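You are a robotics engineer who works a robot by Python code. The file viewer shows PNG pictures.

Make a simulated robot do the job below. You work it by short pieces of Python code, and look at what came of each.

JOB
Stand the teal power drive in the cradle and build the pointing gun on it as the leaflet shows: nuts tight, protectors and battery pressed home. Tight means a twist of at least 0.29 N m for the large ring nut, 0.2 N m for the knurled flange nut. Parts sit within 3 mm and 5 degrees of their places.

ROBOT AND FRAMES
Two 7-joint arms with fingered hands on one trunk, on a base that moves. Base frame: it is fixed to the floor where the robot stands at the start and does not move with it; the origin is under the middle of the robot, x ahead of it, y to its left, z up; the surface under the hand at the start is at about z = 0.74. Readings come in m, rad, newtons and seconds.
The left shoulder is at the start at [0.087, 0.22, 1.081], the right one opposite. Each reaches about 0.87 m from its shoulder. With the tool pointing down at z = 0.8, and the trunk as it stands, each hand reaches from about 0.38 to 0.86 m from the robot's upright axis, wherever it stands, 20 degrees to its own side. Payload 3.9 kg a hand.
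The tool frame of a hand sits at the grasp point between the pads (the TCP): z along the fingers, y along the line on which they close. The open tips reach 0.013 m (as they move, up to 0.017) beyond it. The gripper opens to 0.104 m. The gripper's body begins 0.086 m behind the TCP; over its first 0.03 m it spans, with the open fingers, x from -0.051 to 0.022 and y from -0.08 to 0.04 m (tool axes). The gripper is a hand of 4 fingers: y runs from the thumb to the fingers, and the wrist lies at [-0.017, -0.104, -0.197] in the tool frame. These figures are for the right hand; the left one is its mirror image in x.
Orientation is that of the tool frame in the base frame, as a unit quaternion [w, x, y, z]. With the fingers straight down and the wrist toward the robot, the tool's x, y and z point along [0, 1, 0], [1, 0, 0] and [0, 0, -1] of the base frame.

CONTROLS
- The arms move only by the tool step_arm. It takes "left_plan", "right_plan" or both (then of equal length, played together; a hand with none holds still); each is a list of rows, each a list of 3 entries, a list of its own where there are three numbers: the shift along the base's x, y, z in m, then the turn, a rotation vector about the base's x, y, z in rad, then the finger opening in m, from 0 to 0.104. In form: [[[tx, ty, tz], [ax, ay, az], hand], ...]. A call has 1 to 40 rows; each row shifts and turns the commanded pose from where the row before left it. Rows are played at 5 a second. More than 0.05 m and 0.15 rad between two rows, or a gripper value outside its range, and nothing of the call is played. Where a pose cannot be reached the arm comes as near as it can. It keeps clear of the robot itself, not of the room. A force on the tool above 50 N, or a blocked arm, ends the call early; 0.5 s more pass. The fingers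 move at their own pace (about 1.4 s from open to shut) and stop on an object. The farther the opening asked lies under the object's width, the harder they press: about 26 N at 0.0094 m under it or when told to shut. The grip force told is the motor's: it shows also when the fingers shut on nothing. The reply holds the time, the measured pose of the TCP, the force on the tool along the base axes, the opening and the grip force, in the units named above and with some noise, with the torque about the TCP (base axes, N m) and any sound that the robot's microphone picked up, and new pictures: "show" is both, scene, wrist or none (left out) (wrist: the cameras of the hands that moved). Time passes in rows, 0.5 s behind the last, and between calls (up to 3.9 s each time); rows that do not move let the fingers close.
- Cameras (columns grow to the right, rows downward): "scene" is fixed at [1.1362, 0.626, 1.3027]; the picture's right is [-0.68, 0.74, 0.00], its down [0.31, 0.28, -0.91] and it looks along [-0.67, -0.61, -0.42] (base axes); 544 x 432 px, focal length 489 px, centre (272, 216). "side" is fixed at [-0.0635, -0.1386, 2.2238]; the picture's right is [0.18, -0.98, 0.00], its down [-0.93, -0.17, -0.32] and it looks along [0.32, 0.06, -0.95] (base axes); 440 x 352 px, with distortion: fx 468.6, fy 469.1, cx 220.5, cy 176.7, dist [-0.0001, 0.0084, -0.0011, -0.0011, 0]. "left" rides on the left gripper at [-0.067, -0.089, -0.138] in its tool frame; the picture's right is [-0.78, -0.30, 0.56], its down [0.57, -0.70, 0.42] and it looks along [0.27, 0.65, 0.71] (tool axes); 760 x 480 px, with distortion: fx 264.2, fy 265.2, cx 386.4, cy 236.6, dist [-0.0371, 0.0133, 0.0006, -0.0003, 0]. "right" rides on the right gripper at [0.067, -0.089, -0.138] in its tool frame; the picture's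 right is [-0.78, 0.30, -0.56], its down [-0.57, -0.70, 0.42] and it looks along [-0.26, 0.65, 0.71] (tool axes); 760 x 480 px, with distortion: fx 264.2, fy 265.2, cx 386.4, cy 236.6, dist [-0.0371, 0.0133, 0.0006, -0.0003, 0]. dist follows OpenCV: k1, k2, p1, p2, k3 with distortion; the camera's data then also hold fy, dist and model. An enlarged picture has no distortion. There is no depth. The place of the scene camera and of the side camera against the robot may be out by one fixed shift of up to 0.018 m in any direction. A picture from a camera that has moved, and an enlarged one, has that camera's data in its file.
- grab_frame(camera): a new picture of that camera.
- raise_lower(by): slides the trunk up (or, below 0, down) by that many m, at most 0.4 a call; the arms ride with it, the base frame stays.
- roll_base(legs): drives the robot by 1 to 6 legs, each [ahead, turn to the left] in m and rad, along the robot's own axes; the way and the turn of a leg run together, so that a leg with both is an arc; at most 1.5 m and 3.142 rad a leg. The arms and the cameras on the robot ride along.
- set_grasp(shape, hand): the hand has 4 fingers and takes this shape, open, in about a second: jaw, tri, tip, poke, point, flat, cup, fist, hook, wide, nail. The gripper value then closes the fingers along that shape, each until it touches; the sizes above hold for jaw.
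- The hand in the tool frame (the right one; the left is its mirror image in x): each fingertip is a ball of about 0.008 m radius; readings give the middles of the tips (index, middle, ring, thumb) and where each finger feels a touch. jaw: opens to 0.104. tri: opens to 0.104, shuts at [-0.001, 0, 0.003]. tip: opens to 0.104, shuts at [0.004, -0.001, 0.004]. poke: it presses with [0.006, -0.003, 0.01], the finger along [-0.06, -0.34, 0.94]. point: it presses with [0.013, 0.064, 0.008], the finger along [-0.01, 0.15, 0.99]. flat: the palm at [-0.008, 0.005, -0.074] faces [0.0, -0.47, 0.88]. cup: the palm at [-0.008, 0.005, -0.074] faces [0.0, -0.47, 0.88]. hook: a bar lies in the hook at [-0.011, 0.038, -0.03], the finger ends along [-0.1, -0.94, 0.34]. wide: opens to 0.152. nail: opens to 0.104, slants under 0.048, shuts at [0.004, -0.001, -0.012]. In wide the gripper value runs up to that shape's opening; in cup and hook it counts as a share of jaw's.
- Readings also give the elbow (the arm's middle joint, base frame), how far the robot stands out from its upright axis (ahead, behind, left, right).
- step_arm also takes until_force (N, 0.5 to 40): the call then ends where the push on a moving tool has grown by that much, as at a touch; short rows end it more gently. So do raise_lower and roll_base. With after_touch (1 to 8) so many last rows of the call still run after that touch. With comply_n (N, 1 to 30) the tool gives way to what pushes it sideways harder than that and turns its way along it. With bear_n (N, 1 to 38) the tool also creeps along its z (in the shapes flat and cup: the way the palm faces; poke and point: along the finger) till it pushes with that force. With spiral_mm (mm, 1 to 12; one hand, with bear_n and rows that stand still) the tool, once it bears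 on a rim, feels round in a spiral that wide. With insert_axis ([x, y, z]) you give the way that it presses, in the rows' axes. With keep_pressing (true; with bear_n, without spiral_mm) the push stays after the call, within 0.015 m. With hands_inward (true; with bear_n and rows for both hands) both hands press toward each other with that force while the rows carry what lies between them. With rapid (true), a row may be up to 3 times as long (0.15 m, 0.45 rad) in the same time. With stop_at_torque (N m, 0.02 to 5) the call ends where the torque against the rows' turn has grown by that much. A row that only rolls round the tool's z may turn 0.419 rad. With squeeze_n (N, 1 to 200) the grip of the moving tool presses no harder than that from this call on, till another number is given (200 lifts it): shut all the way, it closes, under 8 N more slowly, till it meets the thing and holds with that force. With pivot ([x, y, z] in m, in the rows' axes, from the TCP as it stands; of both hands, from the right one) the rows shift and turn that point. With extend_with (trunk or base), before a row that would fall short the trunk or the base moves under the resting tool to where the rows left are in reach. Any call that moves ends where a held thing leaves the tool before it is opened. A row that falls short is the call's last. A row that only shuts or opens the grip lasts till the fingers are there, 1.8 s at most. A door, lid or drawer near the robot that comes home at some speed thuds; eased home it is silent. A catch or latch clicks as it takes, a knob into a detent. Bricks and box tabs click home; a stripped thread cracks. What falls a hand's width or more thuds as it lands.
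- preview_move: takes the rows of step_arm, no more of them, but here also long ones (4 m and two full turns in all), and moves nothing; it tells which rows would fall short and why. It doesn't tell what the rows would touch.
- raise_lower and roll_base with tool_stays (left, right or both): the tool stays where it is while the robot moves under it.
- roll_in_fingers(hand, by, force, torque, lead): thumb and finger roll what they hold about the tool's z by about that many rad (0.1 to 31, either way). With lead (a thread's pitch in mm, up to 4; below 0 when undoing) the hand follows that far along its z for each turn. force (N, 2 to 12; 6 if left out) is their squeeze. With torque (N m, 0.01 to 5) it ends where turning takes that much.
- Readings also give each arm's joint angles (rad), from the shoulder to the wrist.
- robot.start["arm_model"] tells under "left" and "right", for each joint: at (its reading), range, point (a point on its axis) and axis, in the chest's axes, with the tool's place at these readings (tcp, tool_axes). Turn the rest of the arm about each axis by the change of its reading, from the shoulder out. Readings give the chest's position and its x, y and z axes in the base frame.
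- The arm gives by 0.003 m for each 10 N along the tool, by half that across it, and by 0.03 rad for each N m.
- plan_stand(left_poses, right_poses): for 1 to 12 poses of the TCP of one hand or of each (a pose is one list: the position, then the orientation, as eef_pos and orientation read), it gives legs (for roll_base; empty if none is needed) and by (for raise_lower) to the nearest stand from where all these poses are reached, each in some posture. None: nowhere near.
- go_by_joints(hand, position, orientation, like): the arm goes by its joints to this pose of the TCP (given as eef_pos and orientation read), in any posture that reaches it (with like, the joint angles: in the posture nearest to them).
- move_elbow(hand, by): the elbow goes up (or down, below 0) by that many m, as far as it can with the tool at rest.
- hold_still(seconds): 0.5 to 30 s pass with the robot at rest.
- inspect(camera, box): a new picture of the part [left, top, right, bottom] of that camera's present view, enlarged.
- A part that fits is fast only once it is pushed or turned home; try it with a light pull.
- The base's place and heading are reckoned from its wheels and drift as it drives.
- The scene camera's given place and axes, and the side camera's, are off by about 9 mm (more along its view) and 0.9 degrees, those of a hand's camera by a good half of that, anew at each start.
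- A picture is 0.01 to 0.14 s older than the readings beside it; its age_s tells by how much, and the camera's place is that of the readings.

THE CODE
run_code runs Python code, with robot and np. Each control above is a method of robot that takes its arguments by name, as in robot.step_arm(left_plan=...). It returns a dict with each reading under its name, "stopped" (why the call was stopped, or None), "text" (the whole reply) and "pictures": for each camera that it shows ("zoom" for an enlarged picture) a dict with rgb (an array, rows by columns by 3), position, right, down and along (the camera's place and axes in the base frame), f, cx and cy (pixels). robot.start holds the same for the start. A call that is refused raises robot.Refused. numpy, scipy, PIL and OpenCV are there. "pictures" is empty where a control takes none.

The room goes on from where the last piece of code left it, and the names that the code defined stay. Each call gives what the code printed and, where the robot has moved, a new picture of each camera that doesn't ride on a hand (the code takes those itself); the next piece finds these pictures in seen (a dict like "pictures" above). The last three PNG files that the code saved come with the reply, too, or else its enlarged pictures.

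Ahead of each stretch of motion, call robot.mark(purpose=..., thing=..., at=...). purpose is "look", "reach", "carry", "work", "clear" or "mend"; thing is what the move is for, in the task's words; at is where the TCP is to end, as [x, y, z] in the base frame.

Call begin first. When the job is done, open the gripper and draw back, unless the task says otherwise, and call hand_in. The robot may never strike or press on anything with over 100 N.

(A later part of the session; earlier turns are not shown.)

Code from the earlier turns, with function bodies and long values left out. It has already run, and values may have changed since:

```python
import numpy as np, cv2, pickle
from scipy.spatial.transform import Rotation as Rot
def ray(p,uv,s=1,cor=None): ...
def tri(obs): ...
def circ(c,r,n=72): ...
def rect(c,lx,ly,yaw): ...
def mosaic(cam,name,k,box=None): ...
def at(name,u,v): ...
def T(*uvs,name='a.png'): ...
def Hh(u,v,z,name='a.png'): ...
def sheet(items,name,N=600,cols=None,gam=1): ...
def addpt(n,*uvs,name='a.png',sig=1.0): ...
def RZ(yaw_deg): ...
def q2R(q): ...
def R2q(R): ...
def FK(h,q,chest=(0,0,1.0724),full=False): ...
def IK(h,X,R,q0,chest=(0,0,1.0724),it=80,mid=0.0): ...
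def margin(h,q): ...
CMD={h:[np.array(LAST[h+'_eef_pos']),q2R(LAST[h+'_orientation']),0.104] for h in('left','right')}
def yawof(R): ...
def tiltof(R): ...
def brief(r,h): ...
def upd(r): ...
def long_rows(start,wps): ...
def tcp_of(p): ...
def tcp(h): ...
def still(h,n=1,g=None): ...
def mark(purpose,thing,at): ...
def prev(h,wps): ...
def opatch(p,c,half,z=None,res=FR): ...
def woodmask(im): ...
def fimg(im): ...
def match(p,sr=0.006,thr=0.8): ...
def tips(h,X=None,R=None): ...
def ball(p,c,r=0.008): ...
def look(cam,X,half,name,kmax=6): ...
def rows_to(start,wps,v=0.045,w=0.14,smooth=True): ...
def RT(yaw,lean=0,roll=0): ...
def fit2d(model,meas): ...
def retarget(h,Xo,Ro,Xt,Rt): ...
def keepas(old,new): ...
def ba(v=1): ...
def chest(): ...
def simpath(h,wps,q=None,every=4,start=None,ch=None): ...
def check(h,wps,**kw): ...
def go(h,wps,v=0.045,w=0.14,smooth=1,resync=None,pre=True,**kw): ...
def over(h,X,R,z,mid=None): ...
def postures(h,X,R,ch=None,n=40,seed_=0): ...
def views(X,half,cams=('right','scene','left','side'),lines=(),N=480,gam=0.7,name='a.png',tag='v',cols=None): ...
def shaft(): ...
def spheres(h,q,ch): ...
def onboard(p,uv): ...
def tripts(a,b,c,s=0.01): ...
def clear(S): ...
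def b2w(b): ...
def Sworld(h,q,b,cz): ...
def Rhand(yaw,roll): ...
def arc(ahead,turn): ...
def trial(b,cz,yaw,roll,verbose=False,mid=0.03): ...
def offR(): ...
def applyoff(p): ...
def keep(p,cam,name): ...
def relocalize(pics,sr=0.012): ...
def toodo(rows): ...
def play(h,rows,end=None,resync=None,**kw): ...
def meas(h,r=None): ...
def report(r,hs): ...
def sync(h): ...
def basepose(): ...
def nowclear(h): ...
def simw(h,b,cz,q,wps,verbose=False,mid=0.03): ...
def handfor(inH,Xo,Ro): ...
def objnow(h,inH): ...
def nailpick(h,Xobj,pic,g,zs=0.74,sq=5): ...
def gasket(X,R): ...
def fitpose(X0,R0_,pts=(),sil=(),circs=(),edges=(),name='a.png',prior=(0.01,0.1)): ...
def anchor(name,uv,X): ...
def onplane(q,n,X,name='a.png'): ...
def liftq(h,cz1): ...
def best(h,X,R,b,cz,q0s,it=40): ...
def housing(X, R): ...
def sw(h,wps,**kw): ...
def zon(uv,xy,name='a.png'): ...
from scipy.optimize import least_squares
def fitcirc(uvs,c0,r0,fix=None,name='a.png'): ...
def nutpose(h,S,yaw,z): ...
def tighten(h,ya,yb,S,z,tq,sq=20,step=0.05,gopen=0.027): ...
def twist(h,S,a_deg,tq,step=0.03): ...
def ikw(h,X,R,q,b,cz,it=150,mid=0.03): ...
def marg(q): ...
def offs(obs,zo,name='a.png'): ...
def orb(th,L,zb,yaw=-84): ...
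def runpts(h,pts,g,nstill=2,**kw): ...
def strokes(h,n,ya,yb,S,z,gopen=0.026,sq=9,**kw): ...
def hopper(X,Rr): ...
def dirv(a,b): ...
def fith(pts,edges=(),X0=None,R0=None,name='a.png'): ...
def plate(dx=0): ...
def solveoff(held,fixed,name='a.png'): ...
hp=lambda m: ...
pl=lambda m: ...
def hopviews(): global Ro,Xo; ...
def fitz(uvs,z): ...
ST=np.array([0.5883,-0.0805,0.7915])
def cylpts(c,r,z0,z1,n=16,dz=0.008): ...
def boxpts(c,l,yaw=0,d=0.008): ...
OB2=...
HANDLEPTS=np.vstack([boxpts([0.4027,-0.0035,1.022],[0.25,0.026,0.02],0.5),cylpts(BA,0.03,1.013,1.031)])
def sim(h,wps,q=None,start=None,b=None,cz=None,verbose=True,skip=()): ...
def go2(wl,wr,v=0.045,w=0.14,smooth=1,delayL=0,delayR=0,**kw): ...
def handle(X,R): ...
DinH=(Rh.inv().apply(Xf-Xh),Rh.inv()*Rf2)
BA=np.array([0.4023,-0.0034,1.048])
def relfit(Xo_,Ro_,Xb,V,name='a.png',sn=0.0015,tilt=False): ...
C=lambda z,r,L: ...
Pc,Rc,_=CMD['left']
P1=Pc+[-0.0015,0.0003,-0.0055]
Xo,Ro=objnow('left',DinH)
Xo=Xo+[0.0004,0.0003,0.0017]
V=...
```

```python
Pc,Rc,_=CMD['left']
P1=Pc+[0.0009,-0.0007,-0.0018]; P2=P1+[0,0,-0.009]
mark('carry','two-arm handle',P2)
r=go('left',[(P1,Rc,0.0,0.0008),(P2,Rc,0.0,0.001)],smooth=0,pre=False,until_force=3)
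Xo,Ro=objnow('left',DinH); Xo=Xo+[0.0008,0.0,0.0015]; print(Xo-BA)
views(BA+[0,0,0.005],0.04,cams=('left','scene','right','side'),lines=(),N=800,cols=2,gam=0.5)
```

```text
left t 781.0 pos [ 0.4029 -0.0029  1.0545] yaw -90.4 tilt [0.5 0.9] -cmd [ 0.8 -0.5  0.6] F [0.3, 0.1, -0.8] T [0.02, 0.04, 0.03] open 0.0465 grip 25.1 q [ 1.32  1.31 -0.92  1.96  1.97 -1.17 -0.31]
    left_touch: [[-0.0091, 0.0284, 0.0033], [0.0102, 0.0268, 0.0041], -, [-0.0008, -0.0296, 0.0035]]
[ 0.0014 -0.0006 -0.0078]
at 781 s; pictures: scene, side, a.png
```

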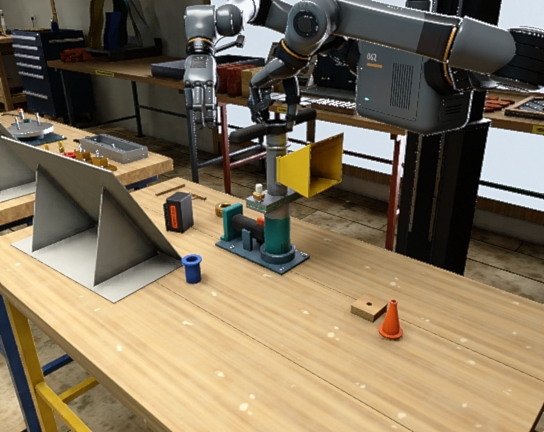

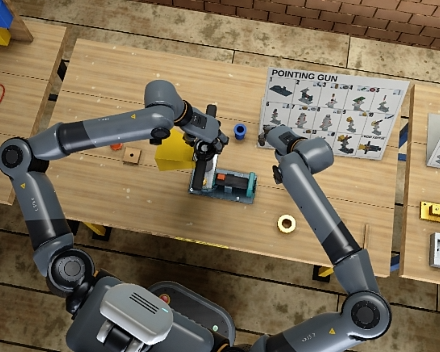

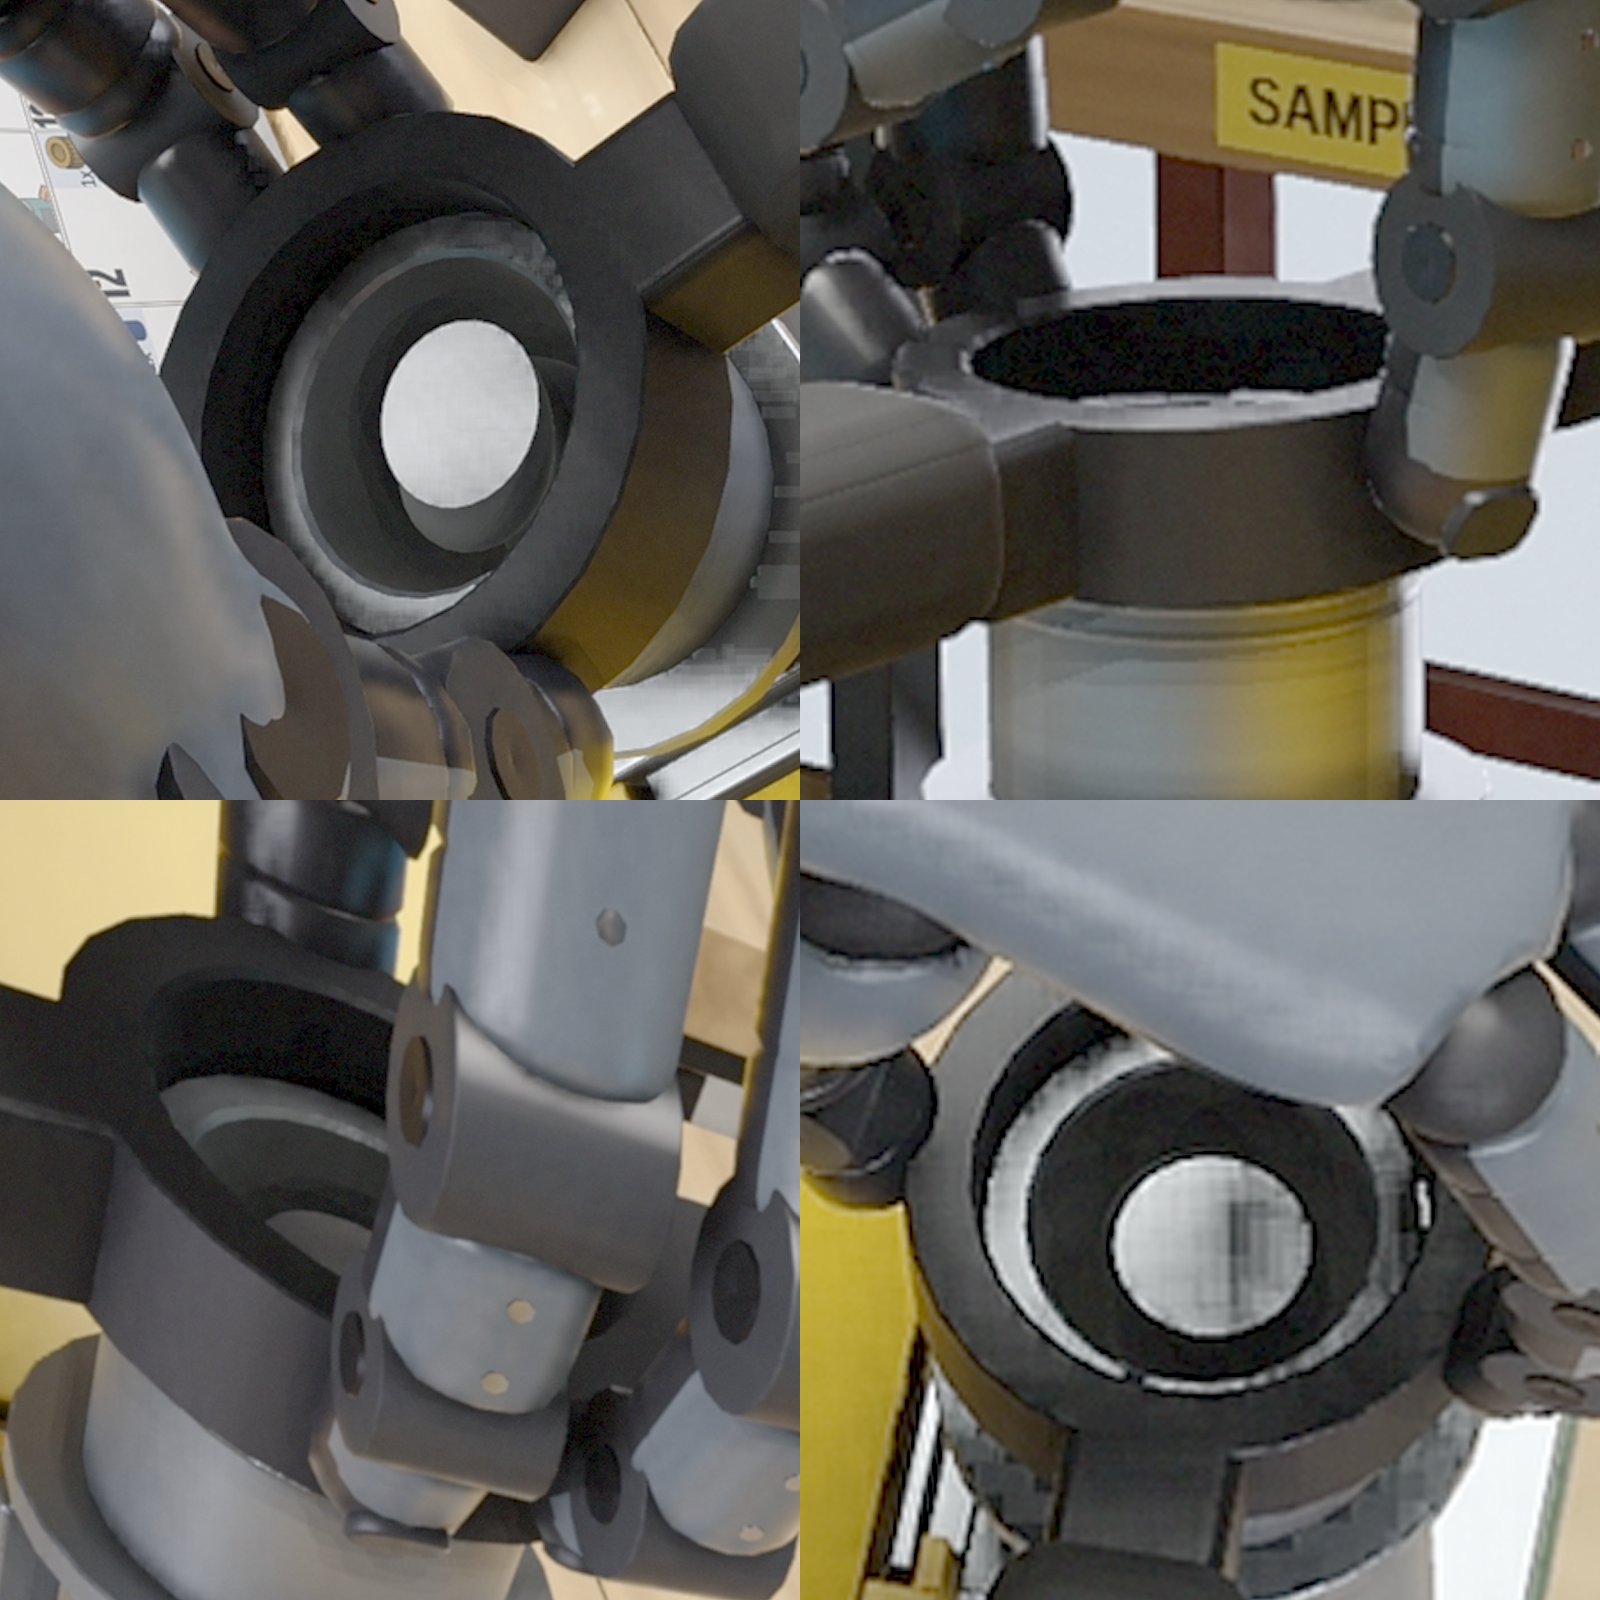

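```python
Pc,Rc,_=CMD['left']
P1=Pc+[-0.0004,0.0002,-0.023]; P2=P1+[0,0,-0.008]
mark('carry','two-arm handle',P2)
r=go('left',[(P1,Rc,0.0,0.003),(P2,Rc,0.0,0.001)],smooth=0,pre=False,until_force=4)
Xo,Ro=objnow('left',DinH); Xo=Xo+[0.0008,0.0,0.0015]; print(Xo,Ro.as_euler('xyz',degrees=True))
LL=handle(np.array([BA[0],BA[1],1.0132]),Rot.from_euler('z',0.5,degrees=True))
views(BA+[0,0,-0.03],0.135,cams=('scene','side'),lines=LL,N=900,cols=2,gam=0.6)
views(BA+[0,0,-0.03],0.05,cams=('scene','right'),N=700,cols=2,gam=0.6,name='b.png',tag='w')
```

```text
left t 784.5 pos [ 0.402  -0.0032  1.0281] yaw -90.4 tilt [0.7 0.7] -cmd [ 0.4 -1.1  5.1] F [0.7, -0.1, -0.3] T [-0.01, 0.02, -0.02] open 0.0463 grip 25.0 q [ 1.27  1.31 -0.94  2.    1.93 -1.12 -0.32]
    left_touch: [[-0.0096, 0.0281, 0.0042], [0.0093, 0.0268, 0.0044], -, [-0.0017, -0.0304, 0.0027]] | stopped in row 15 (left hand): the force on the tool changed by as much as was asked
[ 0.4035 -0.0043  1.0133] [-0.1536 -0.1092  0.58  ]
at 784 s; pictures: scene, side, a.png, b.png
```

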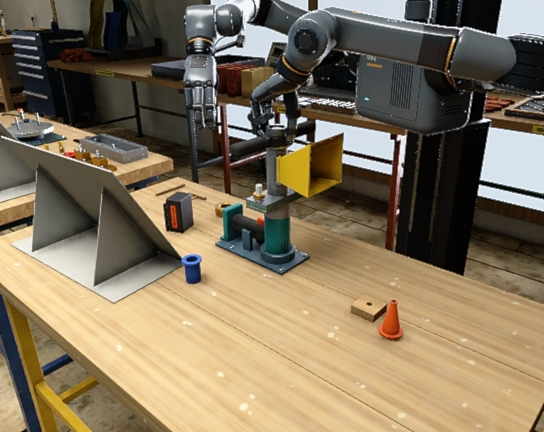

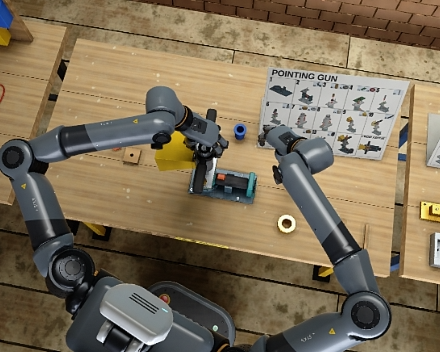

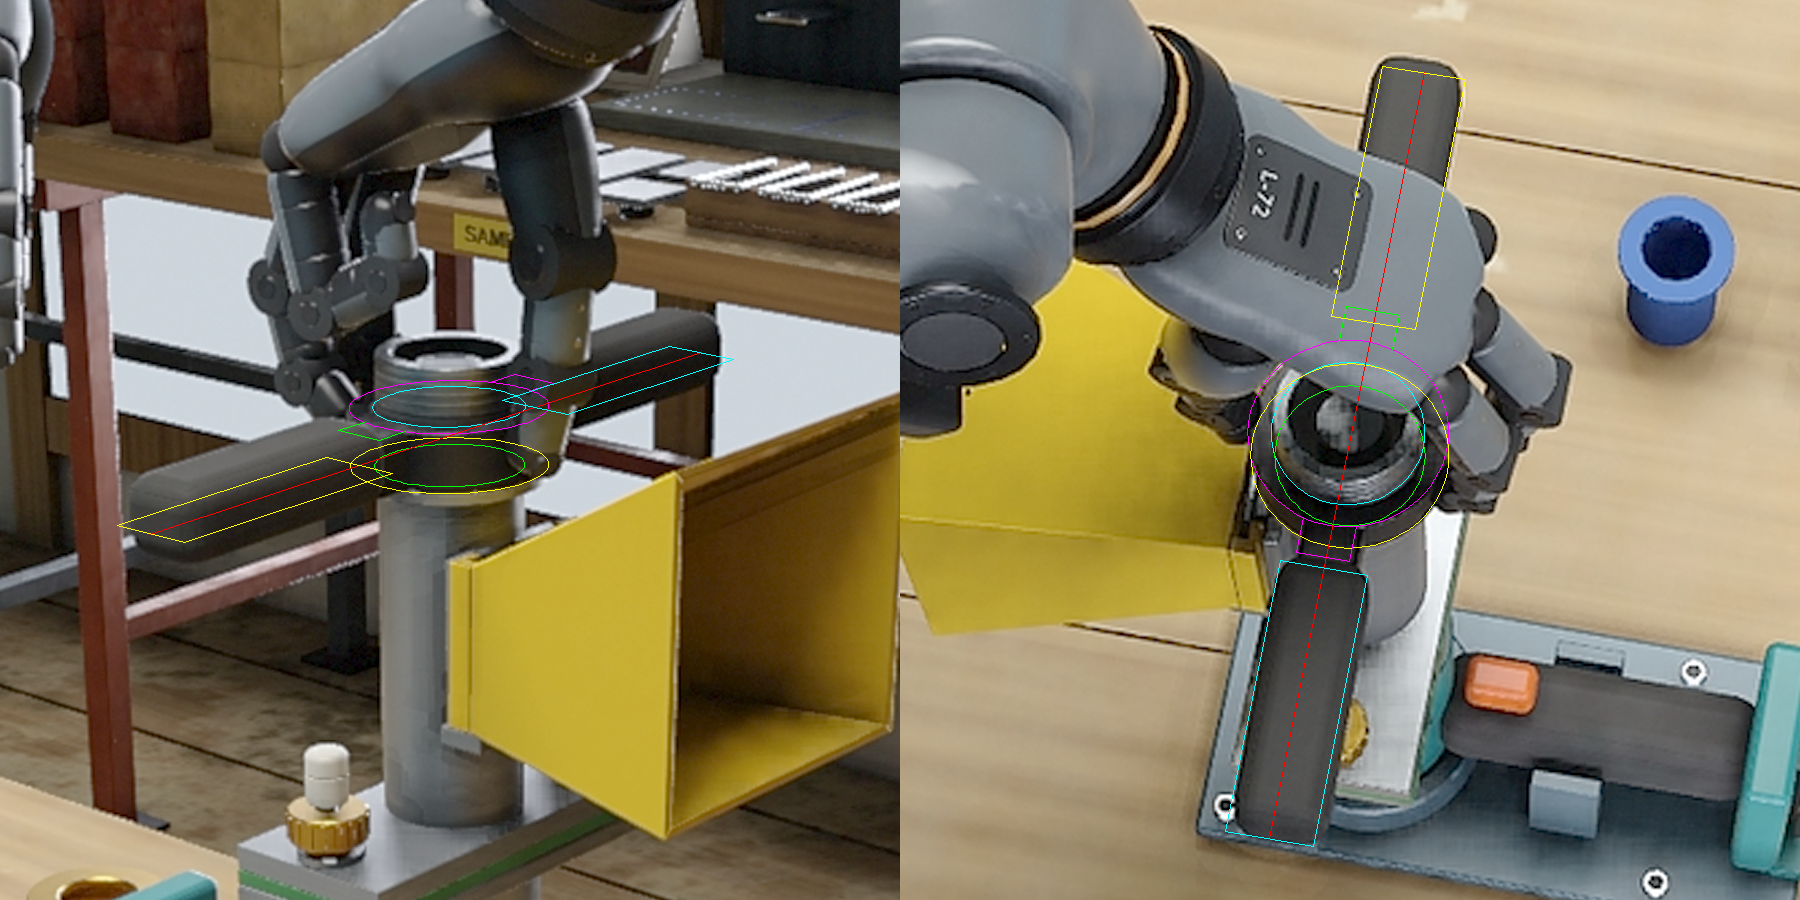

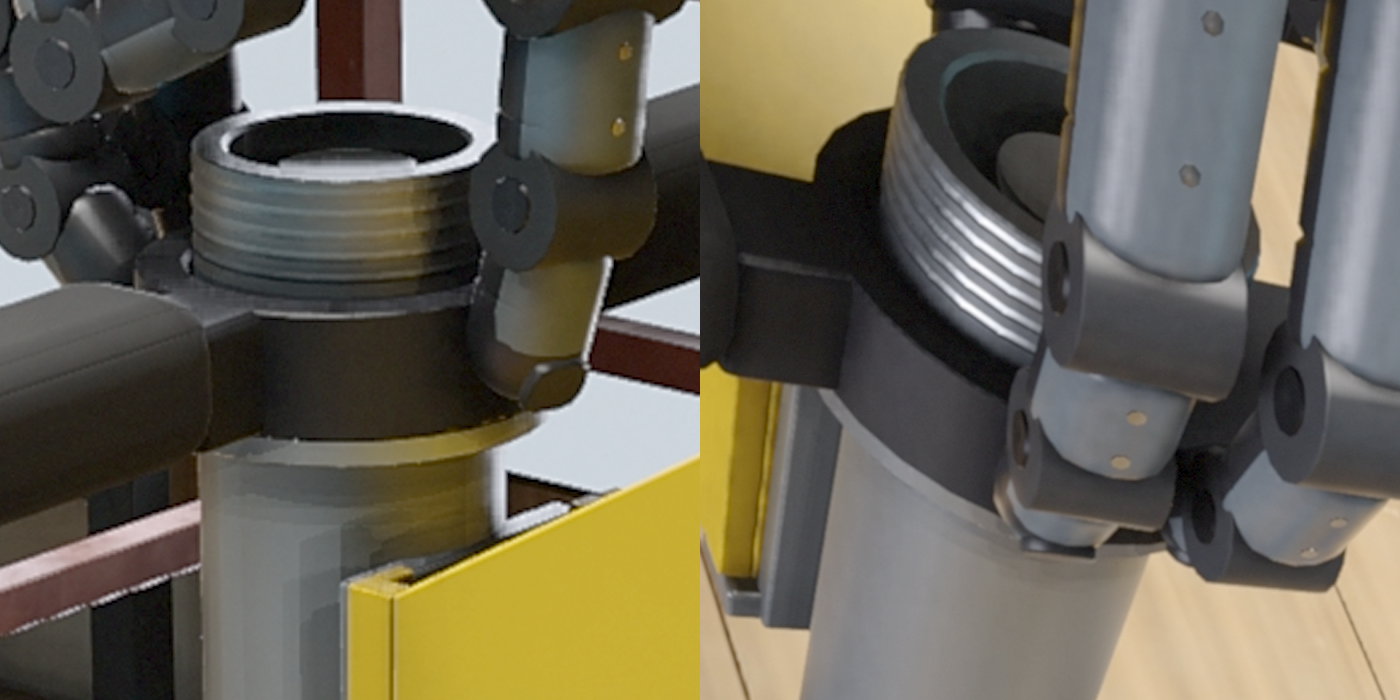

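```python
Pc,Rc,_=CMD['left']
Pw=np.array([0.375,0.255,1.08])
mark('clear','two-arm handle',Pw)
r=play('left',[[[0,0,0],[0,0,0],0.078]],squeeze_n=10)
WL=[(Pc+[0,0,0.025],Rc,0.078,0.013),(Pc+[0,0.005,0.065],Rc,0.078,0.03),(np.array([0.39,0.12,1.11]),RZ(-90),0.06),(Pw,RZ(-90),0.055)]
r=go('left',WL)
OB2['handle']=HANDLEPTS
LL=handle(np.array([BA[0],BA[1],1.0132]),Rot.from_euler('z',0.5,degrees=True))
views(BA+[0,0,-0.03],0.135,cams=('scene','side'),lines=LL,N=900,cols=2,gam=0.6)
```

```text
left t 785.8 pos [ 0.4023 -0.003   1.0277] yaw -90.4 tilt [0.7 0.7] -cmd [ 0.3  0.2 -0.3] F [0.6, 0.0, 0.2] T [-0.03, 0.04, 0.03] open 0.0776 grip 0.1 q [ 1.27  1.31 -0.94  1.99  1.93 -1.12 -0.32]
    left_mean force: [0.03, -0.16, 0.02]
left t 788.6 pos [0.3738 0.2539 1.0802] yaw -90.3 tilt [-0. -0.] -cmd [-1.2 -1.1  0.2] F [-0.1, 0.5, 0.2] T [-0.02, 0.03, -0.04] open 0.0551 grip 0.1 q [ 1.04  2.05 -0.8   1.96  2.58 -1.32 -1.01]
at 789 s; pictures: scene, side, a.png
```

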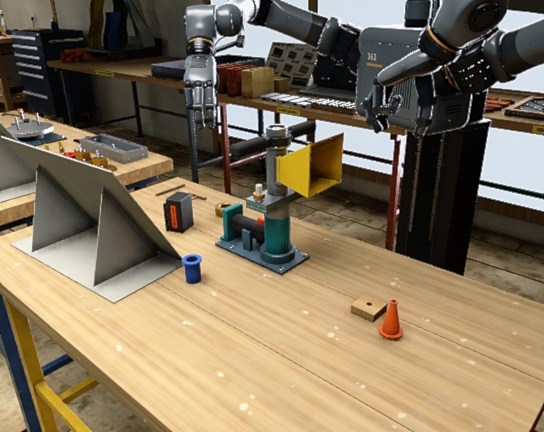

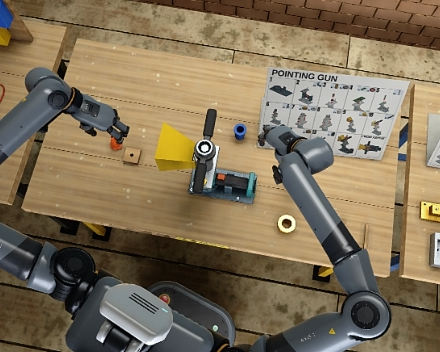

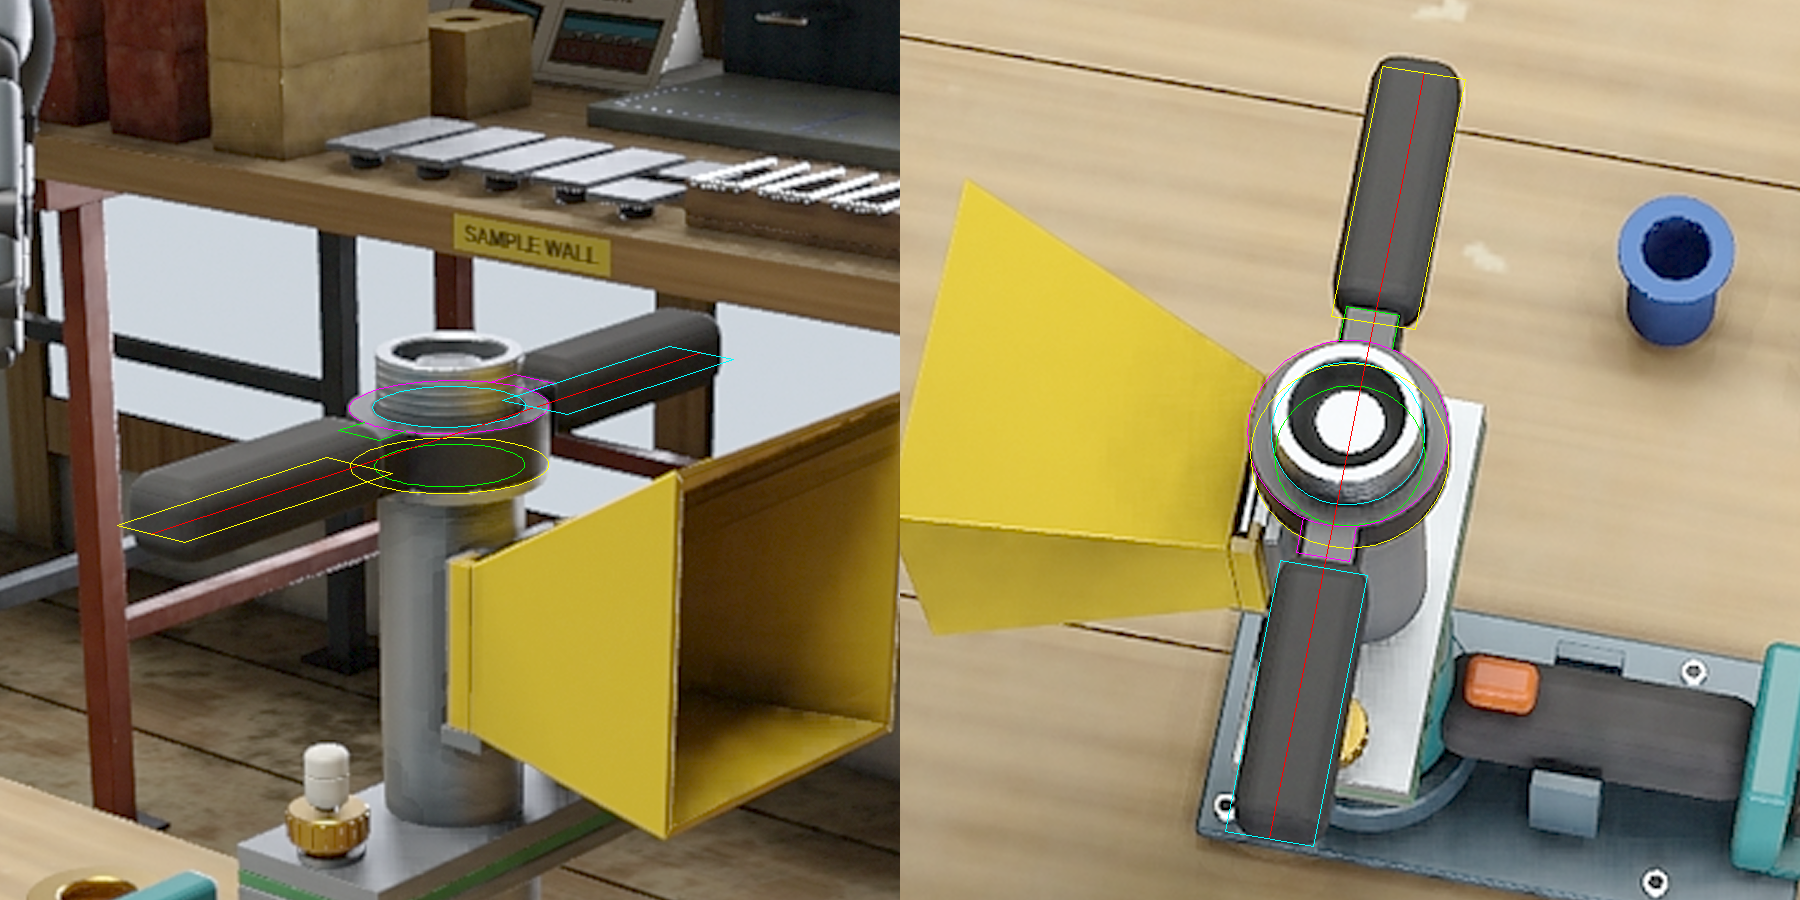

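```python
mark('reach','blue stator',[0.505,-0.217,1.04])
r=robot.roll_base(legs=[[0.09,0.0]]); upd(r); print(r['stopped'], r['robot x, y, heading'], r['chest position'])
mosaic('right','R12',2); mosaic('left','L12',2)
relocalize(['R12','L12']); sync('left'); sync('right'); print(CMD['left'][0],CMD['right'][0],basepose())
```

```text
None [-0.062, 0.0133, -0.305] [-0.0619, 0.0187, 1.1306]
R12 matched 28 median off mm [-0.73 -2.77  0.  ] sd [0.25 0.86 0.  ]
L12 matched 24 median off mm [-2.01  1.15  0.  ] sd [0.19 0.32 0.  ]
n 49 OFF [-0.0736  0.7323  2.5051] err 2.0 2.8
R12 matched 29 median off mm [ 0.77 -1.76  0.  ] sd [0.36 0.38 0.  ]
L12 matched 27 median off mm [-0.75  1.84  0.  ] sd [0.38 0.37 0.  ]
n 55 OFF [-0.0713  0.7087  2.5177] err 2.0 2.9
[0.4584 0.2278 1.0813] [ 0.505  -0.2185  1.0406] ((np.float64(-0.06201814588985312), np.float64(0.01925280144942693), np.float64(-0.302482292820039)), np.float64(1.1306))
at 790 s; pictures: scene, side, 2227_zoom.png, 2228_zoom.png, 2229_zoom.png
```

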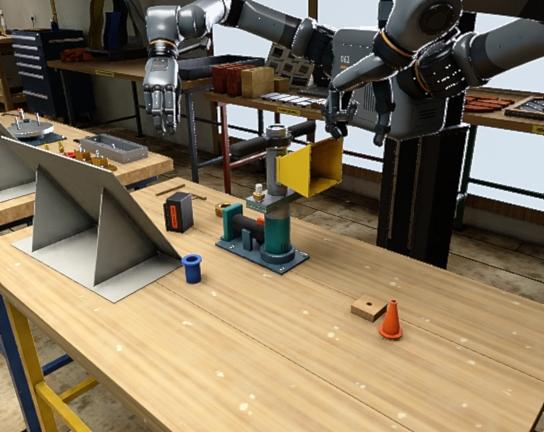

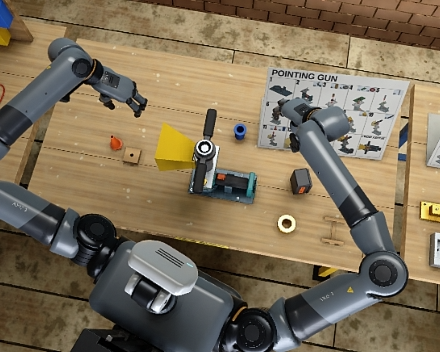

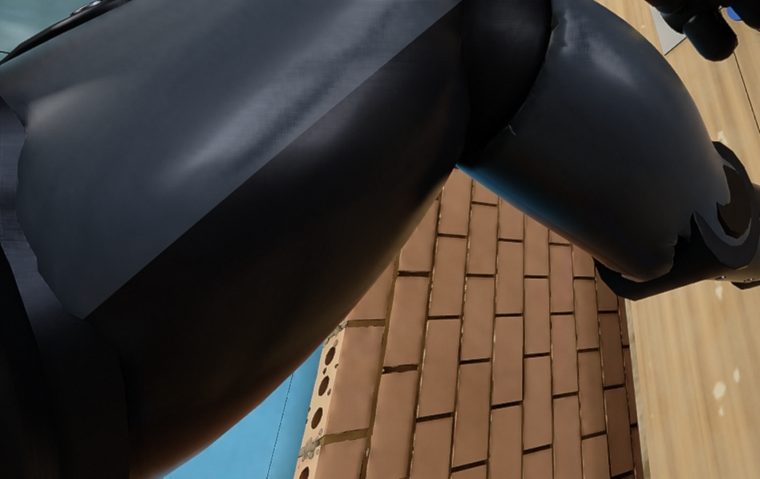

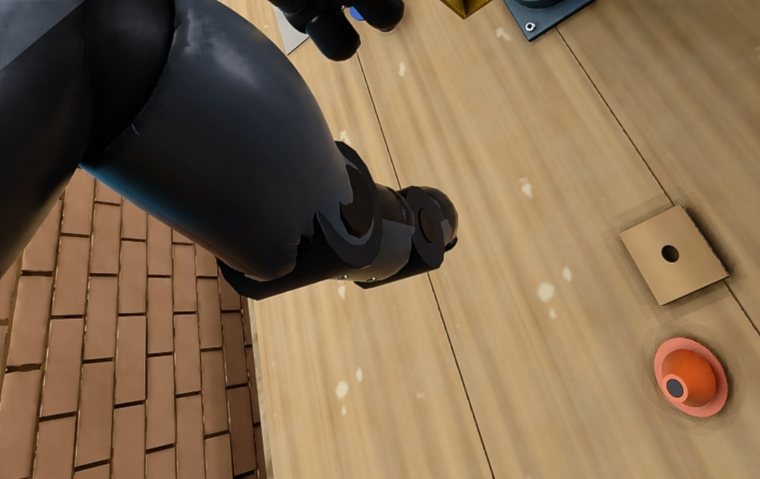

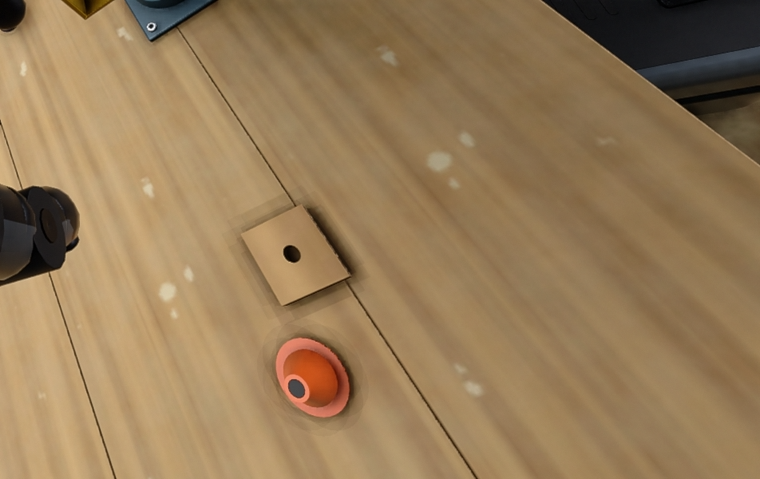

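```python
ys=35
WR=[(np.array([0.572,-0.105,0.92]),RZ(ys),0.064),(np.array([ST[0],ST[1],0.855]),RZ(ys),0.064,0.035),(np.array([ST[0],ST[1],0.822]),RZ(ys),0.064,0.02)]
q,st=sim('right',WR+[(np.array([ST[0],ST[1],0.792]),RZ(ys),0.064)],skip=('stator',))
mark('reach','blue stator',WR[-1][0])
r=go('right',WR)
print(tips('right'))
def stator(X,R): return [X+R.apply(l) for l in [circ([0,0,0.0515],0.0211),circ([0,0,0.0515],0.0124),circ([0,0,0.048],0.0211),circ([0,0,0],0.0165)]]
views(ST+[0,0,0.005],0.06,cams=('right','scene','side'),lines=stator(np.array([ST[0],ST[1],0.74]),Rot.identity()),N=640)
```

```text
[ 0.572 -0.105  0.92 ] 35 e0.0000 dq0.07 [ 1.54  0.67 -1.48  1.53  1.46 -0.76  0.34] {}
[ 0.588 -0.08   0.855] 35 e0.0000 dq0.05 [ 1.42  0.51 -1.46  1.36  1.34 -0.72  0.33] {'board': (0.028, 9), 'handle': (0.037, 12)}
[ 0.588 -0.08   0.822] 35 e0.0000 dq0.03 [ 1.35  0.47 -1.46  1.32  1.28 -0.69  0.32] {'board': (0.028, 3), 'drive': (0.036, 0), 'barrel': (0.038, 12), 'handle': (0.036, 12)}
[ 0.588 -0.08   0.792] 35 e0.0000 dq0.03 [ 1.29  0.43 -1.45  1.26  1.24 -0.67  0.29] {'board': (0.024, 3), 'drive': (0.031, 0), 'handle': (0.039, 12)}
right t 792.7 pos [ 0.5896 -0.0797  0.8217] yaw 35.1 tilt [ 0.1 -0.1] -cmd [ 1.3  0.8 -0.3] F [0.2, -0.2, -0.3] T [0.01, 0.0, -0.01] open 0.0639 grip 0.1 q [ 1.62  0.45 -1.82  1.32  1.56 -0.46  0.38]
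[[ 0.6153 -0.0482  0.8178]
 [ 0.629  -0.0656  0.8179]
 [ 0.6012 -0.1084  0.8763]
 [ 0.5558 -0.103   0.8195]]
at 793 s; pictures: scene, side, a.png
```

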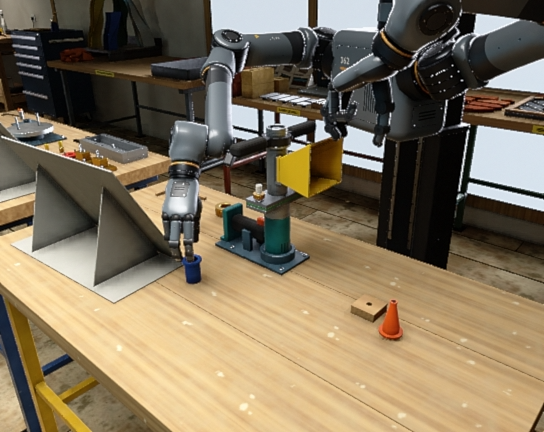

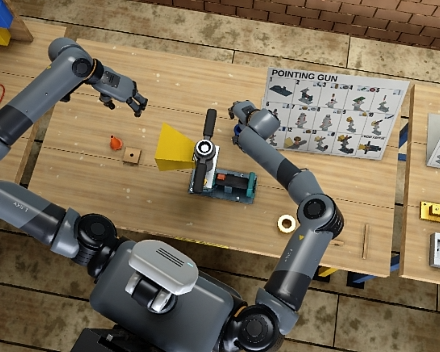

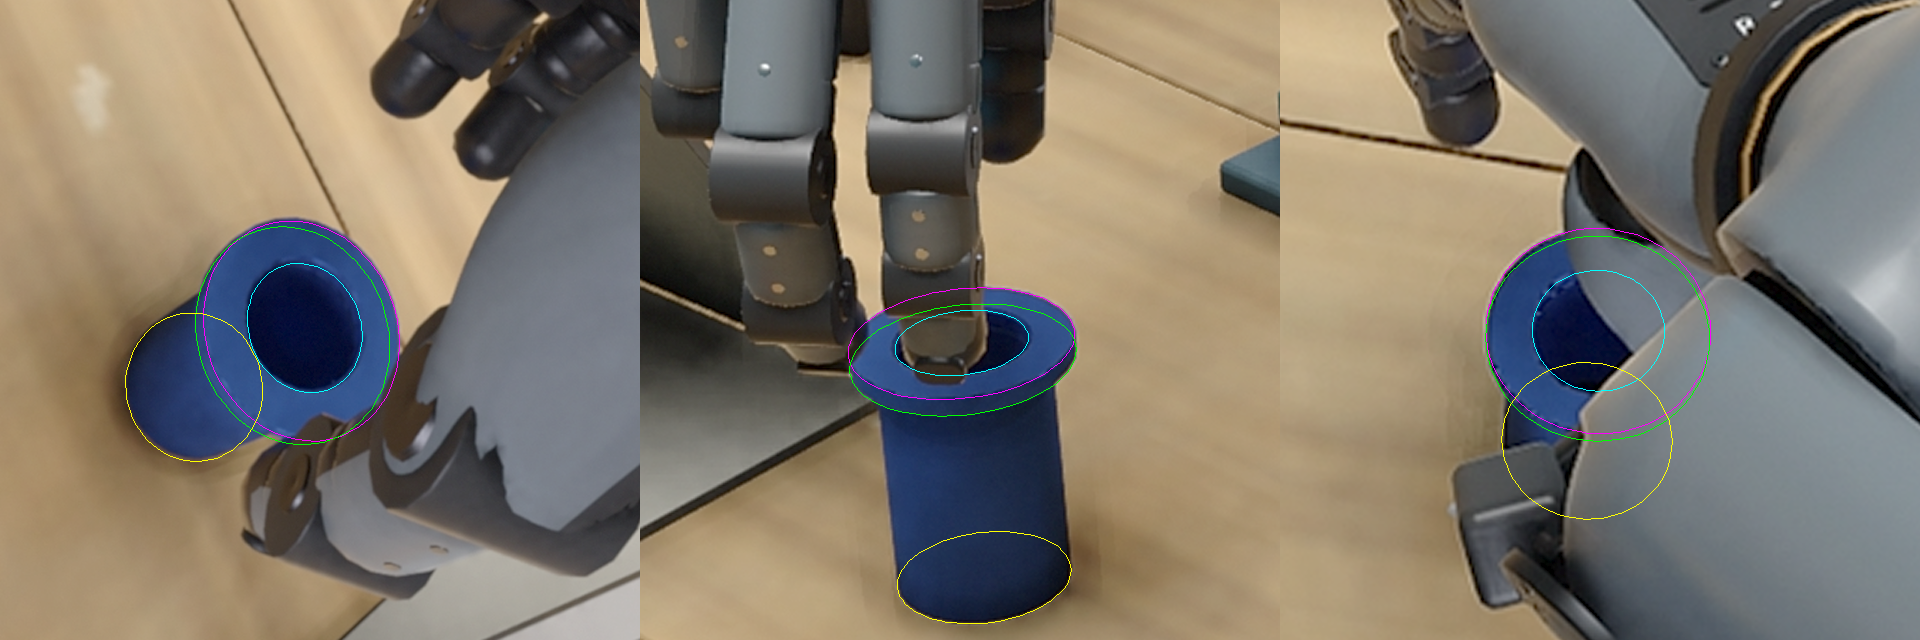

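```python
Pc,Rc,_=CMD['right']
Pg=np.array([ST[0]-0.0014,ST[1]-0.0010,0.7922])
mark('reach','blue stator',Pg)
r=go('right',[(Pg+[0,0,0.01],Rc,0.06,0.012),(Pg,Rc,0.054,0.006)],smooth=0,pre=False,until_force=2.5)
print(tips('right'))
views(ST+[0,0,0.0],0.05,cams=('right','scene'),lines=stator(np.array([ST[0],ST[1],0.74]),Rot.identity()),N=800)
```

```text
right t 794.4 pos [ 0.5882 -0.0807  0.7923] yaw 35.3 tilt [ 0.1 -0.2] -cmd [1.3 0.8 0.1] F [0.8, 0.1, 0.3] T [-0.01, 0.03, -0.01] open 0.0534 grip 0.1 q [ 1.57  0.42 -1.84  1.29  1.51 -0.42  0.4 ]
[[ 0.6091 -0.0526  0.7879]
 [ 0.6219 -0.0693  0.7887]
 [ 0.5995 -0.1096  0.8466]
 [ 0.5592 -0.1009  0.7896]]
at 794 s; pictures: scene, side, a.png
```

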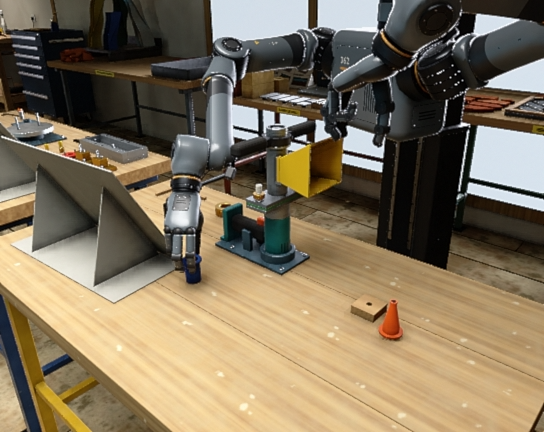

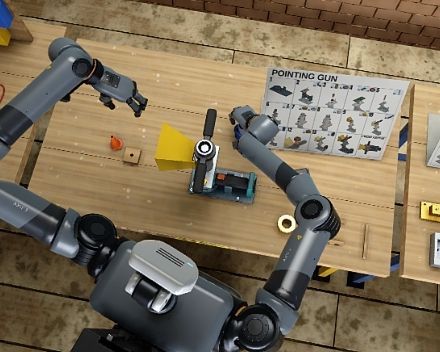

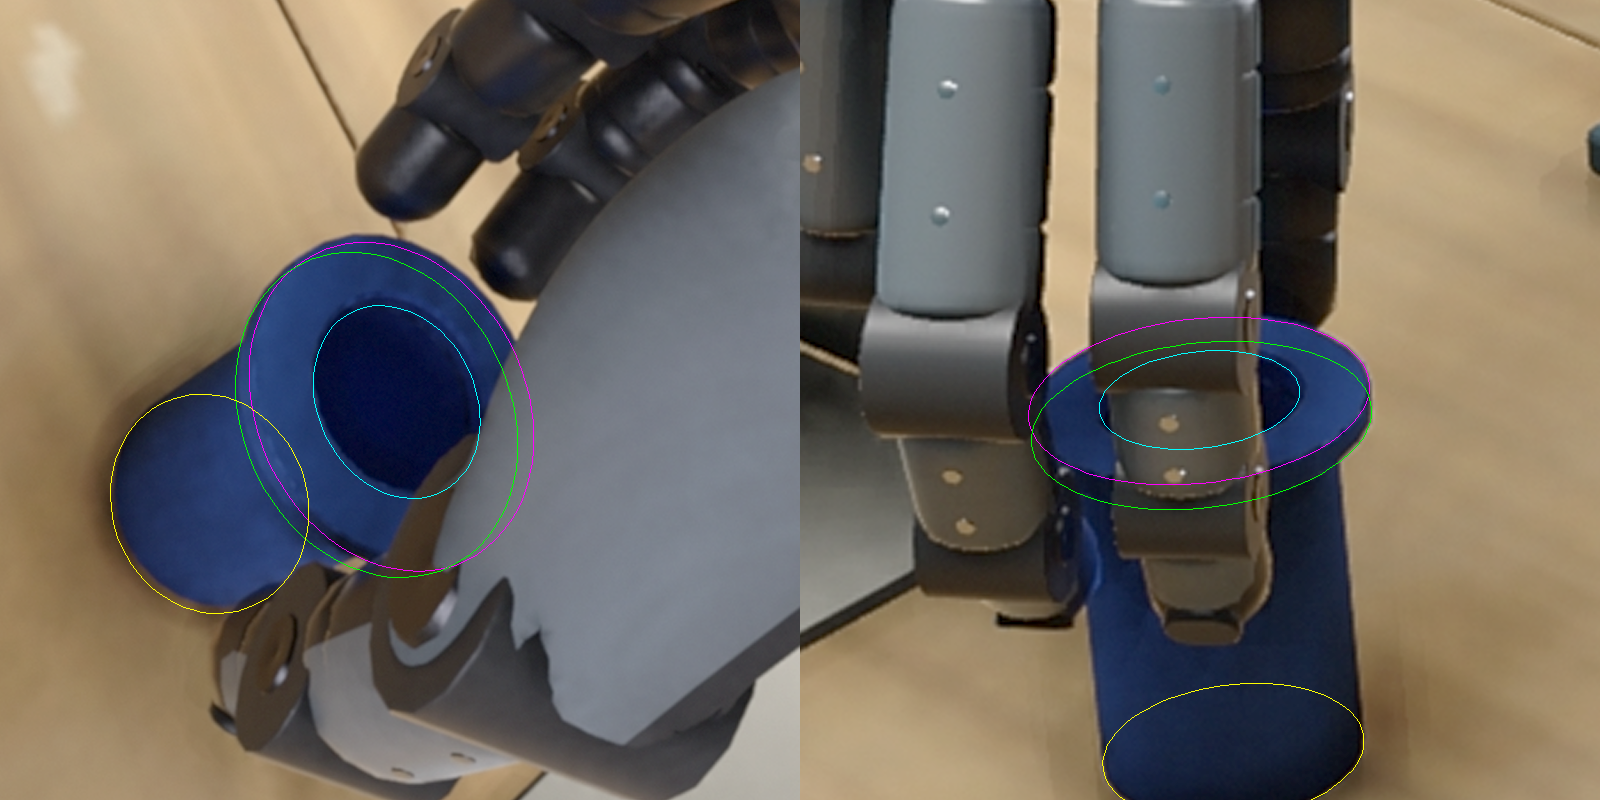

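```python
mark('reach','blue stator',Pg)
r=play('right',[[[0,0,-0.0008],[0,0,0],0.048],[[0,0,0],[0,0,0],0.0]],squeeze_n=6)
r=play('right',[[[0,0,0],[0,0,0],0.0]]*2,squeeze_n=11)
print(tips('right'))
views(ST+[0,0,-0.01],0.05,cams=('right','scene'),lines=stator(np.array([ST[0],ST[1],0.74]),Rot.identity()),N=800)
```

```text
right t 795.9 pos [ 0.5884 -0.0805  0.7918] yaw 35.3 tilt [ 0.1 -0.2] -cmd [1.5 1.  0.4] F [-0.4, 0.0, -0.1] T [0.01, -0.01, -0.01] open 0.0362 grip 4.4 q [ 1.57  0.42 -1.84  1.28  1.51 -0.42  0.4 ]
    right_touch: [[0.0072, 0.0203, 0.0019], [-0.0081, 0.0197, 0.0029], -, [-0.0003, -0.0205, 0.0037]]
right t 796.7 pos [ 0.5876 -0.0816  0.7914] yaw 35.2 tilt [-0.  -0.1] -cmd [ 0.7 -0.1  0. ] F [-0.4, 0.2, -0.8] T [0.01, 0.0, -0.02] open 0.0344 grip 7.5 q [ 1.57  0.42 -1.84  1.28  1.51 -0.42  0.4 ]
    right_mean force: [0.18, 0.16, -0.16] | right_touch: [[0.0069, 0.0194, 0.0004], [-0.0082, 0.0199, 0.0006], -, [-0.0016, -0.0199, 0.0034]]
[[ 0.6023 -0.0614  0.7879]
 [ 0.6146 -0.0772  0.7885]
 [ 0.6011 -0.1102  0.8538]
 [ 0.5667 -0.0973  0.7884]]
at 797 s; pictures: scene, side, a.png
```

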